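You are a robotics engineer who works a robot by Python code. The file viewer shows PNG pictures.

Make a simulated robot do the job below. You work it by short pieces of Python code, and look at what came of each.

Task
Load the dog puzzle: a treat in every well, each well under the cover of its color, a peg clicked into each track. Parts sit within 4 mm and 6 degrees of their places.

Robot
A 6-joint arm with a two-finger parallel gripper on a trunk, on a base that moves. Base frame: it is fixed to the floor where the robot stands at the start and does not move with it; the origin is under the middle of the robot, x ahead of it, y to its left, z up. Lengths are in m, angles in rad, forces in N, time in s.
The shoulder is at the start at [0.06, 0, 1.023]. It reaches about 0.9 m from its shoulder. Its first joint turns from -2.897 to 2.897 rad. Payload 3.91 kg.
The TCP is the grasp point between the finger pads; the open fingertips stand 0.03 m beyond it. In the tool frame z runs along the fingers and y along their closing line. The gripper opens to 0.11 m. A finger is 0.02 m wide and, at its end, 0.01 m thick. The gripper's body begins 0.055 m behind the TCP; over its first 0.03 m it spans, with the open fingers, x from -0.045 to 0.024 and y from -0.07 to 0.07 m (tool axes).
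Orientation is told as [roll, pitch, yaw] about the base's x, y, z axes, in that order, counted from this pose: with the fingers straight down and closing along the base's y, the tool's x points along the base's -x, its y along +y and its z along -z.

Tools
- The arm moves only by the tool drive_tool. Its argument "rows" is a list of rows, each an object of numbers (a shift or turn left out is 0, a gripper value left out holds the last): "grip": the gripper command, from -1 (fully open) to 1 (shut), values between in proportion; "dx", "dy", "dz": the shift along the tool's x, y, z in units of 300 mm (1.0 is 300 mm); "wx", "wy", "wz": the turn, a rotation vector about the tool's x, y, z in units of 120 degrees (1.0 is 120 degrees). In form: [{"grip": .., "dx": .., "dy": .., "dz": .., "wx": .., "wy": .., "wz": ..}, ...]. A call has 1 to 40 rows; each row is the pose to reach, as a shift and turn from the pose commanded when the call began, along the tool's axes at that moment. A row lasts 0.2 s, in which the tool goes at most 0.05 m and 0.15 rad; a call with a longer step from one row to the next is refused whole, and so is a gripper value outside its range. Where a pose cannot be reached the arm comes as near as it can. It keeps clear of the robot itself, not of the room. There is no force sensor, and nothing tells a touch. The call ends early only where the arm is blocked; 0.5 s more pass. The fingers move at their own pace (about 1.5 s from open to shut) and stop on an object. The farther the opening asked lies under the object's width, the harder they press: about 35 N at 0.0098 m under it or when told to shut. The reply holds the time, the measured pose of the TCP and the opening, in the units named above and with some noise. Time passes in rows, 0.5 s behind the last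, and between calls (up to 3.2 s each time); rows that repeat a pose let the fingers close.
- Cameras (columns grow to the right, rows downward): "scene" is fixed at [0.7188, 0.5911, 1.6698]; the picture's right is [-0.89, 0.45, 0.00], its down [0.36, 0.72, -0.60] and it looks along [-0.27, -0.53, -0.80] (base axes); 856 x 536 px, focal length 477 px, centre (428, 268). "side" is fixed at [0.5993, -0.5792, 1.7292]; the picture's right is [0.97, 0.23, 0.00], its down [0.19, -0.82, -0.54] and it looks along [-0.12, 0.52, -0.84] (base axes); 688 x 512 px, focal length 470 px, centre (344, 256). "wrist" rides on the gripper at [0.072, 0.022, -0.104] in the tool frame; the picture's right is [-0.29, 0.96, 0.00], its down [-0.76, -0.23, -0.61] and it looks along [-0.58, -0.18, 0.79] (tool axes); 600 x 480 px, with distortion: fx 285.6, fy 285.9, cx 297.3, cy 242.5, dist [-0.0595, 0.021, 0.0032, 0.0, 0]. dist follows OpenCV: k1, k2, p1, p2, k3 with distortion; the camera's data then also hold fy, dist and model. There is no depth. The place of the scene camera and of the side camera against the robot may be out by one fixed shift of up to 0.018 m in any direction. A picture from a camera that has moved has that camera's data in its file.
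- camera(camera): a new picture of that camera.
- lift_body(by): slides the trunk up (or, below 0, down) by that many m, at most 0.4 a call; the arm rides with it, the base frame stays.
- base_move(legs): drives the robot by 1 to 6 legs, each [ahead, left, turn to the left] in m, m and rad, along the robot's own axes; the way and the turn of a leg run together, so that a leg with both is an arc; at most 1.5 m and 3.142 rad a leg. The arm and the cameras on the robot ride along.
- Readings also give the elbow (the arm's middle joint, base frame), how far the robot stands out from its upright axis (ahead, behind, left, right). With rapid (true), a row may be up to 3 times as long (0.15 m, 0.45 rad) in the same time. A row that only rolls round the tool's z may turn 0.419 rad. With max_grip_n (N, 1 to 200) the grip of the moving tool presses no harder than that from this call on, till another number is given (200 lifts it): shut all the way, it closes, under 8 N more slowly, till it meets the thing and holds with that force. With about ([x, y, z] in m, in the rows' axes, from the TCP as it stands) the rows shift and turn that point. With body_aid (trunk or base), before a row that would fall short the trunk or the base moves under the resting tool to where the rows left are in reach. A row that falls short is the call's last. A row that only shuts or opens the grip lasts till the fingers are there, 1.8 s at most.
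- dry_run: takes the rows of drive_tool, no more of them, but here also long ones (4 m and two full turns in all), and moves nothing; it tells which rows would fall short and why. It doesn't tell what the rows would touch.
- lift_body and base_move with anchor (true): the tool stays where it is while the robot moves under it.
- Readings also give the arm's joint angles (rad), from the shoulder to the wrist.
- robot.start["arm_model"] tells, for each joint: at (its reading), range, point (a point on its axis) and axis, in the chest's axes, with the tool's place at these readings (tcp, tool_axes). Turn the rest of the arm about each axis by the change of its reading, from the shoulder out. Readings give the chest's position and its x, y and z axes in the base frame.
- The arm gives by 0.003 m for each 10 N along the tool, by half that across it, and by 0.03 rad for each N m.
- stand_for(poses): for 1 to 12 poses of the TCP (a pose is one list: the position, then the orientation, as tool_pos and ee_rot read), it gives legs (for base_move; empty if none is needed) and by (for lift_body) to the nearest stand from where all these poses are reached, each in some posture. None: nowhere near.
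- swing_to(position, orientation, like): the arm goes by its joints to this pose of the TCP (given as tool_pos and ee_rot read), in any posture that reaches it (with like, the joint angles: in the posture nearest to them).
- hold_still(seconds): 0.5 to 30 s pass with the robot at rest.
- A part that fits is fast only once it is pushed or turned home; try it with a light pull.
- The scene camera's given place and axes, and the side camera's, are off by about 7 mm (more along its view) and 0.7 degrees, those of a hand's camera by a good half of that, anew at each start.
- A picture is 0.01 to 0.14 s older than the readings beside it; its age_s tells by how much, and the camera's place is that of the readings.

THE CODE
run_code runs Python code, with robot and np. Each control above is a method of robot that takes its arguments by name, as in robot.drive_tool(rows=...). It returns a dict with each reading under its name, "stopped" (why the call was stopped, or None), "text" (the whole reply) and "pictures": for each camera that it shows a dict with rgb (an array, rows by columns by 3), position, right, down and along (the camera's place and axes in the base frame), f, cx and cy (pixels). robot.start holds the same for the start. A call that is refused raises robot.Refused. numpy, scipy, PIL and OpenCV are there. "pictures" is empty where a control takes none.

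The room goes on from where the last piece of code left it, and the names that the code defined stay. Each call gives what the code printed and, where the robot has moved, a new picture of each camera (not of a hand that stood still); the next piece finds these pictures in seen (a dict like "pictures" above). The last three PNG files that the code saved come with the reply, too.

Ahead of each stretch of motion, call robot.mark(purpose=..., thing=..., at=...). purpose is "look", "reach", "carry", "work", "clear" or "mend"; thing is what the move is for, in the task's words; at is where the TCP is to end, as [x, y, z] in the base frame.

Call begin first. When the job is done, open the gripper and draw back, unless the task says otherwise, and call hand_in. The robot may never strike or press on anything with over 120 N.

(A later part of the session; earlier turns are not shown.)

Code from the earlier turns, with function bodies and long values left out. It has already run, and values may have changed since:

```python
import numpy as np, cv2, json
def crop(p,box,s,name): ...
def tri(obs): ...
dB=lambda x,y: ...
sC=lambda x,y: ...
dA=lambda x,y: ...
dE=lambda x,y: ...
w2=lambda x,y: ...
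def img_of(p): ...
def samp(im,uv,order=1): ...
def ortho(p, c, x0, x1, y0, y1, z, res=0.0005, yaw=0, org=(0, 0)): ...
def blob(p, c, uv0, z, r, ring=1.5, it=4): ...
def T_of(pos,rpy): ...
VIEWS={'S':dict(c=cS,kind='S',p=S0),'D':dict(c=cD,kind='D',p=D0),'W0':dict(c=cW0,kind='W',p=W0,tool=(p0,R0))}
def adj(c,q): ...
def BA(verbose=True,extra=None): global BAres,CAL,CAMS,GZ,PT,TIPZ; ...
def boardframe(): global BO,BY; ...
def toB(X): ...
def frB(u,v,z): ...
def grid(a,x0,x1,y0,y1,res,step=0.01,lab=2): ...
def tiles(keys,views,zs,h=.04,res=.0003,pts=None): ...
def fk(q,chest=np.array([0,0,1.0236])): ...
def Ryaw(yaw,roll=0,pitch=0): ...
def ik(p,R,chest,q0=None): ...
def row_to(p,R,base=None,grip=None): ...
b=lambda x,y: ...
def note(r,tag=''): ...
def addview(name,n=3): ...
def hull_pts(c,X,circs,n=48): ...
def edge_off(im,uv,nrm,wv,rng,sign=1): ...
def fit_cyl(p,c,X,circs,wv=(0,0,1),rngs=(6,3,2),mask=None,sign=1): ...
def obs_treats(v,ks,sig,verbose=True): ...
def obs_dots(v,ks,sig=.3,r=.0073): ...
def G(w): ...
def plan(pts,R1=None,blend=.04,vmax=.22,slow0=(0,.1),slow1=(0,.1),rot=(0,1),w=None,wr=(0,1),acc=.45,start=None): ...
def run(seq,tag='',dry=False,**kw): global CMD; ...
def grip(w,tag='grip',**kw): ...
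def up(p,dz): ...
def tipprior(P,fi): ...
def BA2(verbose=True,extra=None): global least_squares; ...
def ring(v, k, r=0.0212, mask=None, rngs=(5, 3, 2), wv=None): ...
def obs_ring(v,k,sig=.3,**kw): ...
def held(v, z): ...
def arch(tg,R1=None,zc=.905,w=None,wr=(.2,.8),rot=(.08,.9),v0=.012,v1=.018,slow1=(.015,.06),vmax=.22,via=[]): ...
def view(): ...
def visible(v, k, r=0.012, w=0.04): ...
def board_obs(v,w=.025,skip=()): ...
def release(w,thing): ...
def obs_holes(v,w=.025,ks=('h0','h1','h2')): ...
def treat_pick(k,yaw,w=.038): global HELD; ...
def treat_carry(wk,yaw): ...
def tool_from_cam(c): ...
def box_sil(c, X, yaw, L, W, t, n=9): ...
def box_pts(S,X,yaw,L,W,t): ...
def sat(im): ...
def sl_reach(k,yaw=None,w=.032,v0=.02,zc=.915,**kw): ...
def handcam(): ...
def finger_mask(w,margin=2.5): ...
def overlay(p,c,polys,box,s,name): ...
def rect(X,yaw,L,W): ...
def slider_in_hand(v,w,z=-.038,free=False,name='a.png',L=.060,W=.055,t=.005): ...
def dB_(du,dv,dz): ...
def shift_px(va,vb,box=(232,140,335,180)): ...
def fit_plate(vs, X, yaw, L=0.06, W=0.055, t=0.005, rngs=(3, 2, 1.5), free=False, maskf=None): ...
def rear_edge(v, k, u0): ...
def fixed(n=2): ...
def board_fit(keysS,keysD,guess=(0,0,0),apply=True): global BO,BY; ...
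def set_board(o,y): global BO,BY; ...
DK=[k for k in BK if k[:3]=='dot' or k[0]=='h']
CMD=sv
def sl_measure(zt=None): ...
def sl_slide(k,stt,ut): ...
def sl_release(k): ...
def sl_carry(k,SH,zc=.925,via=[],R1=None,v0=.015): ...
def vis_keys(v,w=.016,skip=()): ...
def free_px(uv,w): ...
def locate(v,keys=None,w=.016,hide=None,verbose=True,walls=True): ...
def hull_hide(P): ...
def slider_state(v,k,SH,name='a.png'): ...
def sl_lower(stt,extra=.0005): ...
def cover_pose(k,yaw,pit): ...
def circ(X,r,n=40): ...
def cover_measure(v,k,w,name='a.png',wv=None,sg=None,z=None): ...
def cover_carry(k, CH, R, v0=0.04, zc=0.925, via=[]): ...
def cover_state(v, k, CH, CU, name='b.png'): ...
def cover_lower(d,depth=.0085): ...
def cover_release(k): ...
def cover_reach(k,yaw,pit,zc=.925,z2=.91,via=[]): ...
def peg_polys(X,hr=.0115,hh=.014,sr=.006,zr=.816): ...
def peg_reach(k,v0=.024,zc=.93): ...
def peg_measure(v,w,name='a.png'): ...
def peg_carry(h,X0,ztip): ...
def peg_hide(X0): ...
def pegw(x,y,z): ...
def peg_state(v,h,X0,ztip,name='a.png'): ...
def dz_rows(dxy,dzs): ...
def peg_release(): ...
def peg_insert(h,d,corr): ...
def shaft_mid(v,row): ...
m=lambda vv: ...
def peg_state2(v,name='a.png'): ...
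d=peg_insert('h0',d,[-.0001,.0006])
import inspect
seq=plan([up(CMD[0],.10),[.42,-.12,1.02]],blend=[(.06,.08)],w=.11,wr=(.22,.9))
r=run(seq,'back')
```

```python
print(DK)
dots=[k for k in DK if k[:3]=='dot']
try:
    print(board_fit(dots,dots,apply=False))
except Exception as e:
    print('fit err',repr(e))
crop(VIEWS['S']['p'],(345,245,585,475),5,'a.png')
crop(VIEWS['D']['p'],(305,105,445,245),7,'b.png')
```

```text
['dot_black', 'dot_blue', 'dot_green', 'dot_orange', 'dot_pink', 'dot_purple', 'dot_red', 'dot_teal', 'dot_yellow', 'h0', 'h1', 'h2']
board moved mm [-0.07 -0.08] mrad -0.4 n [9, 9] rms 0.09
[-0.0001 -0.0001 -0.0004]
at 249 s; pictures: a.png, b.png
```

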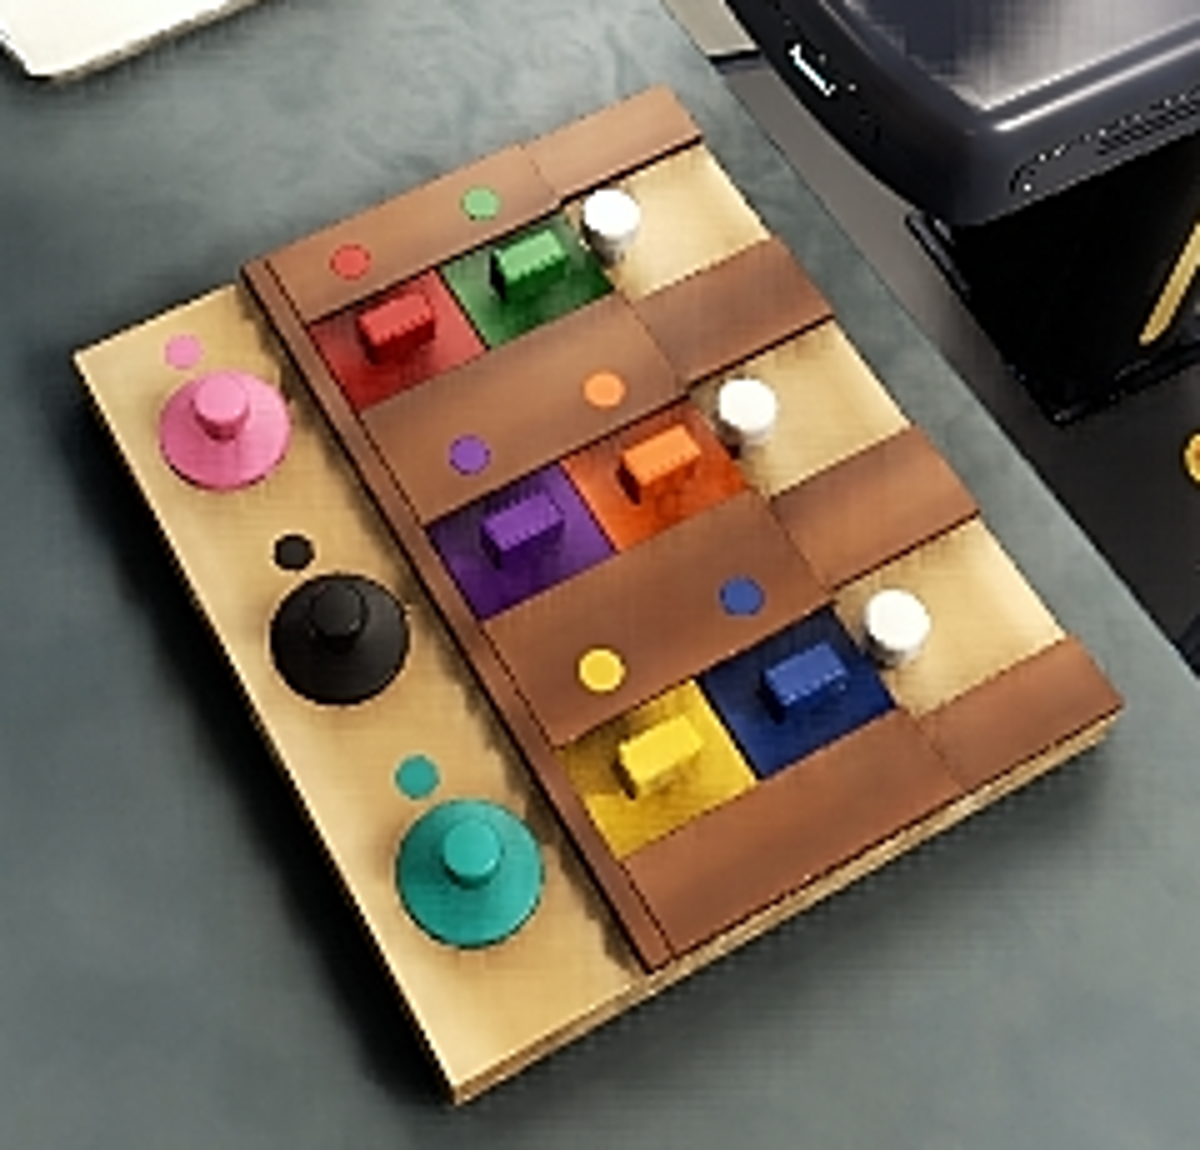

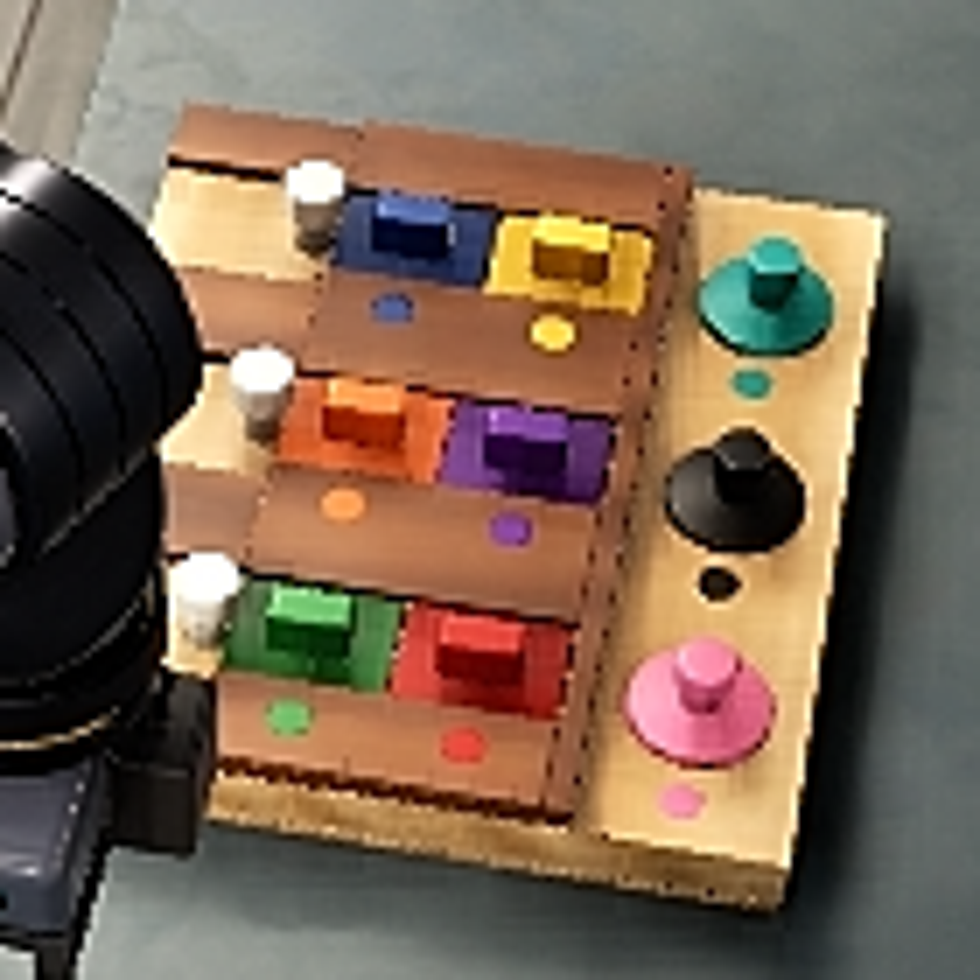

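Request:
hand_in()

```text
Handed in.
```

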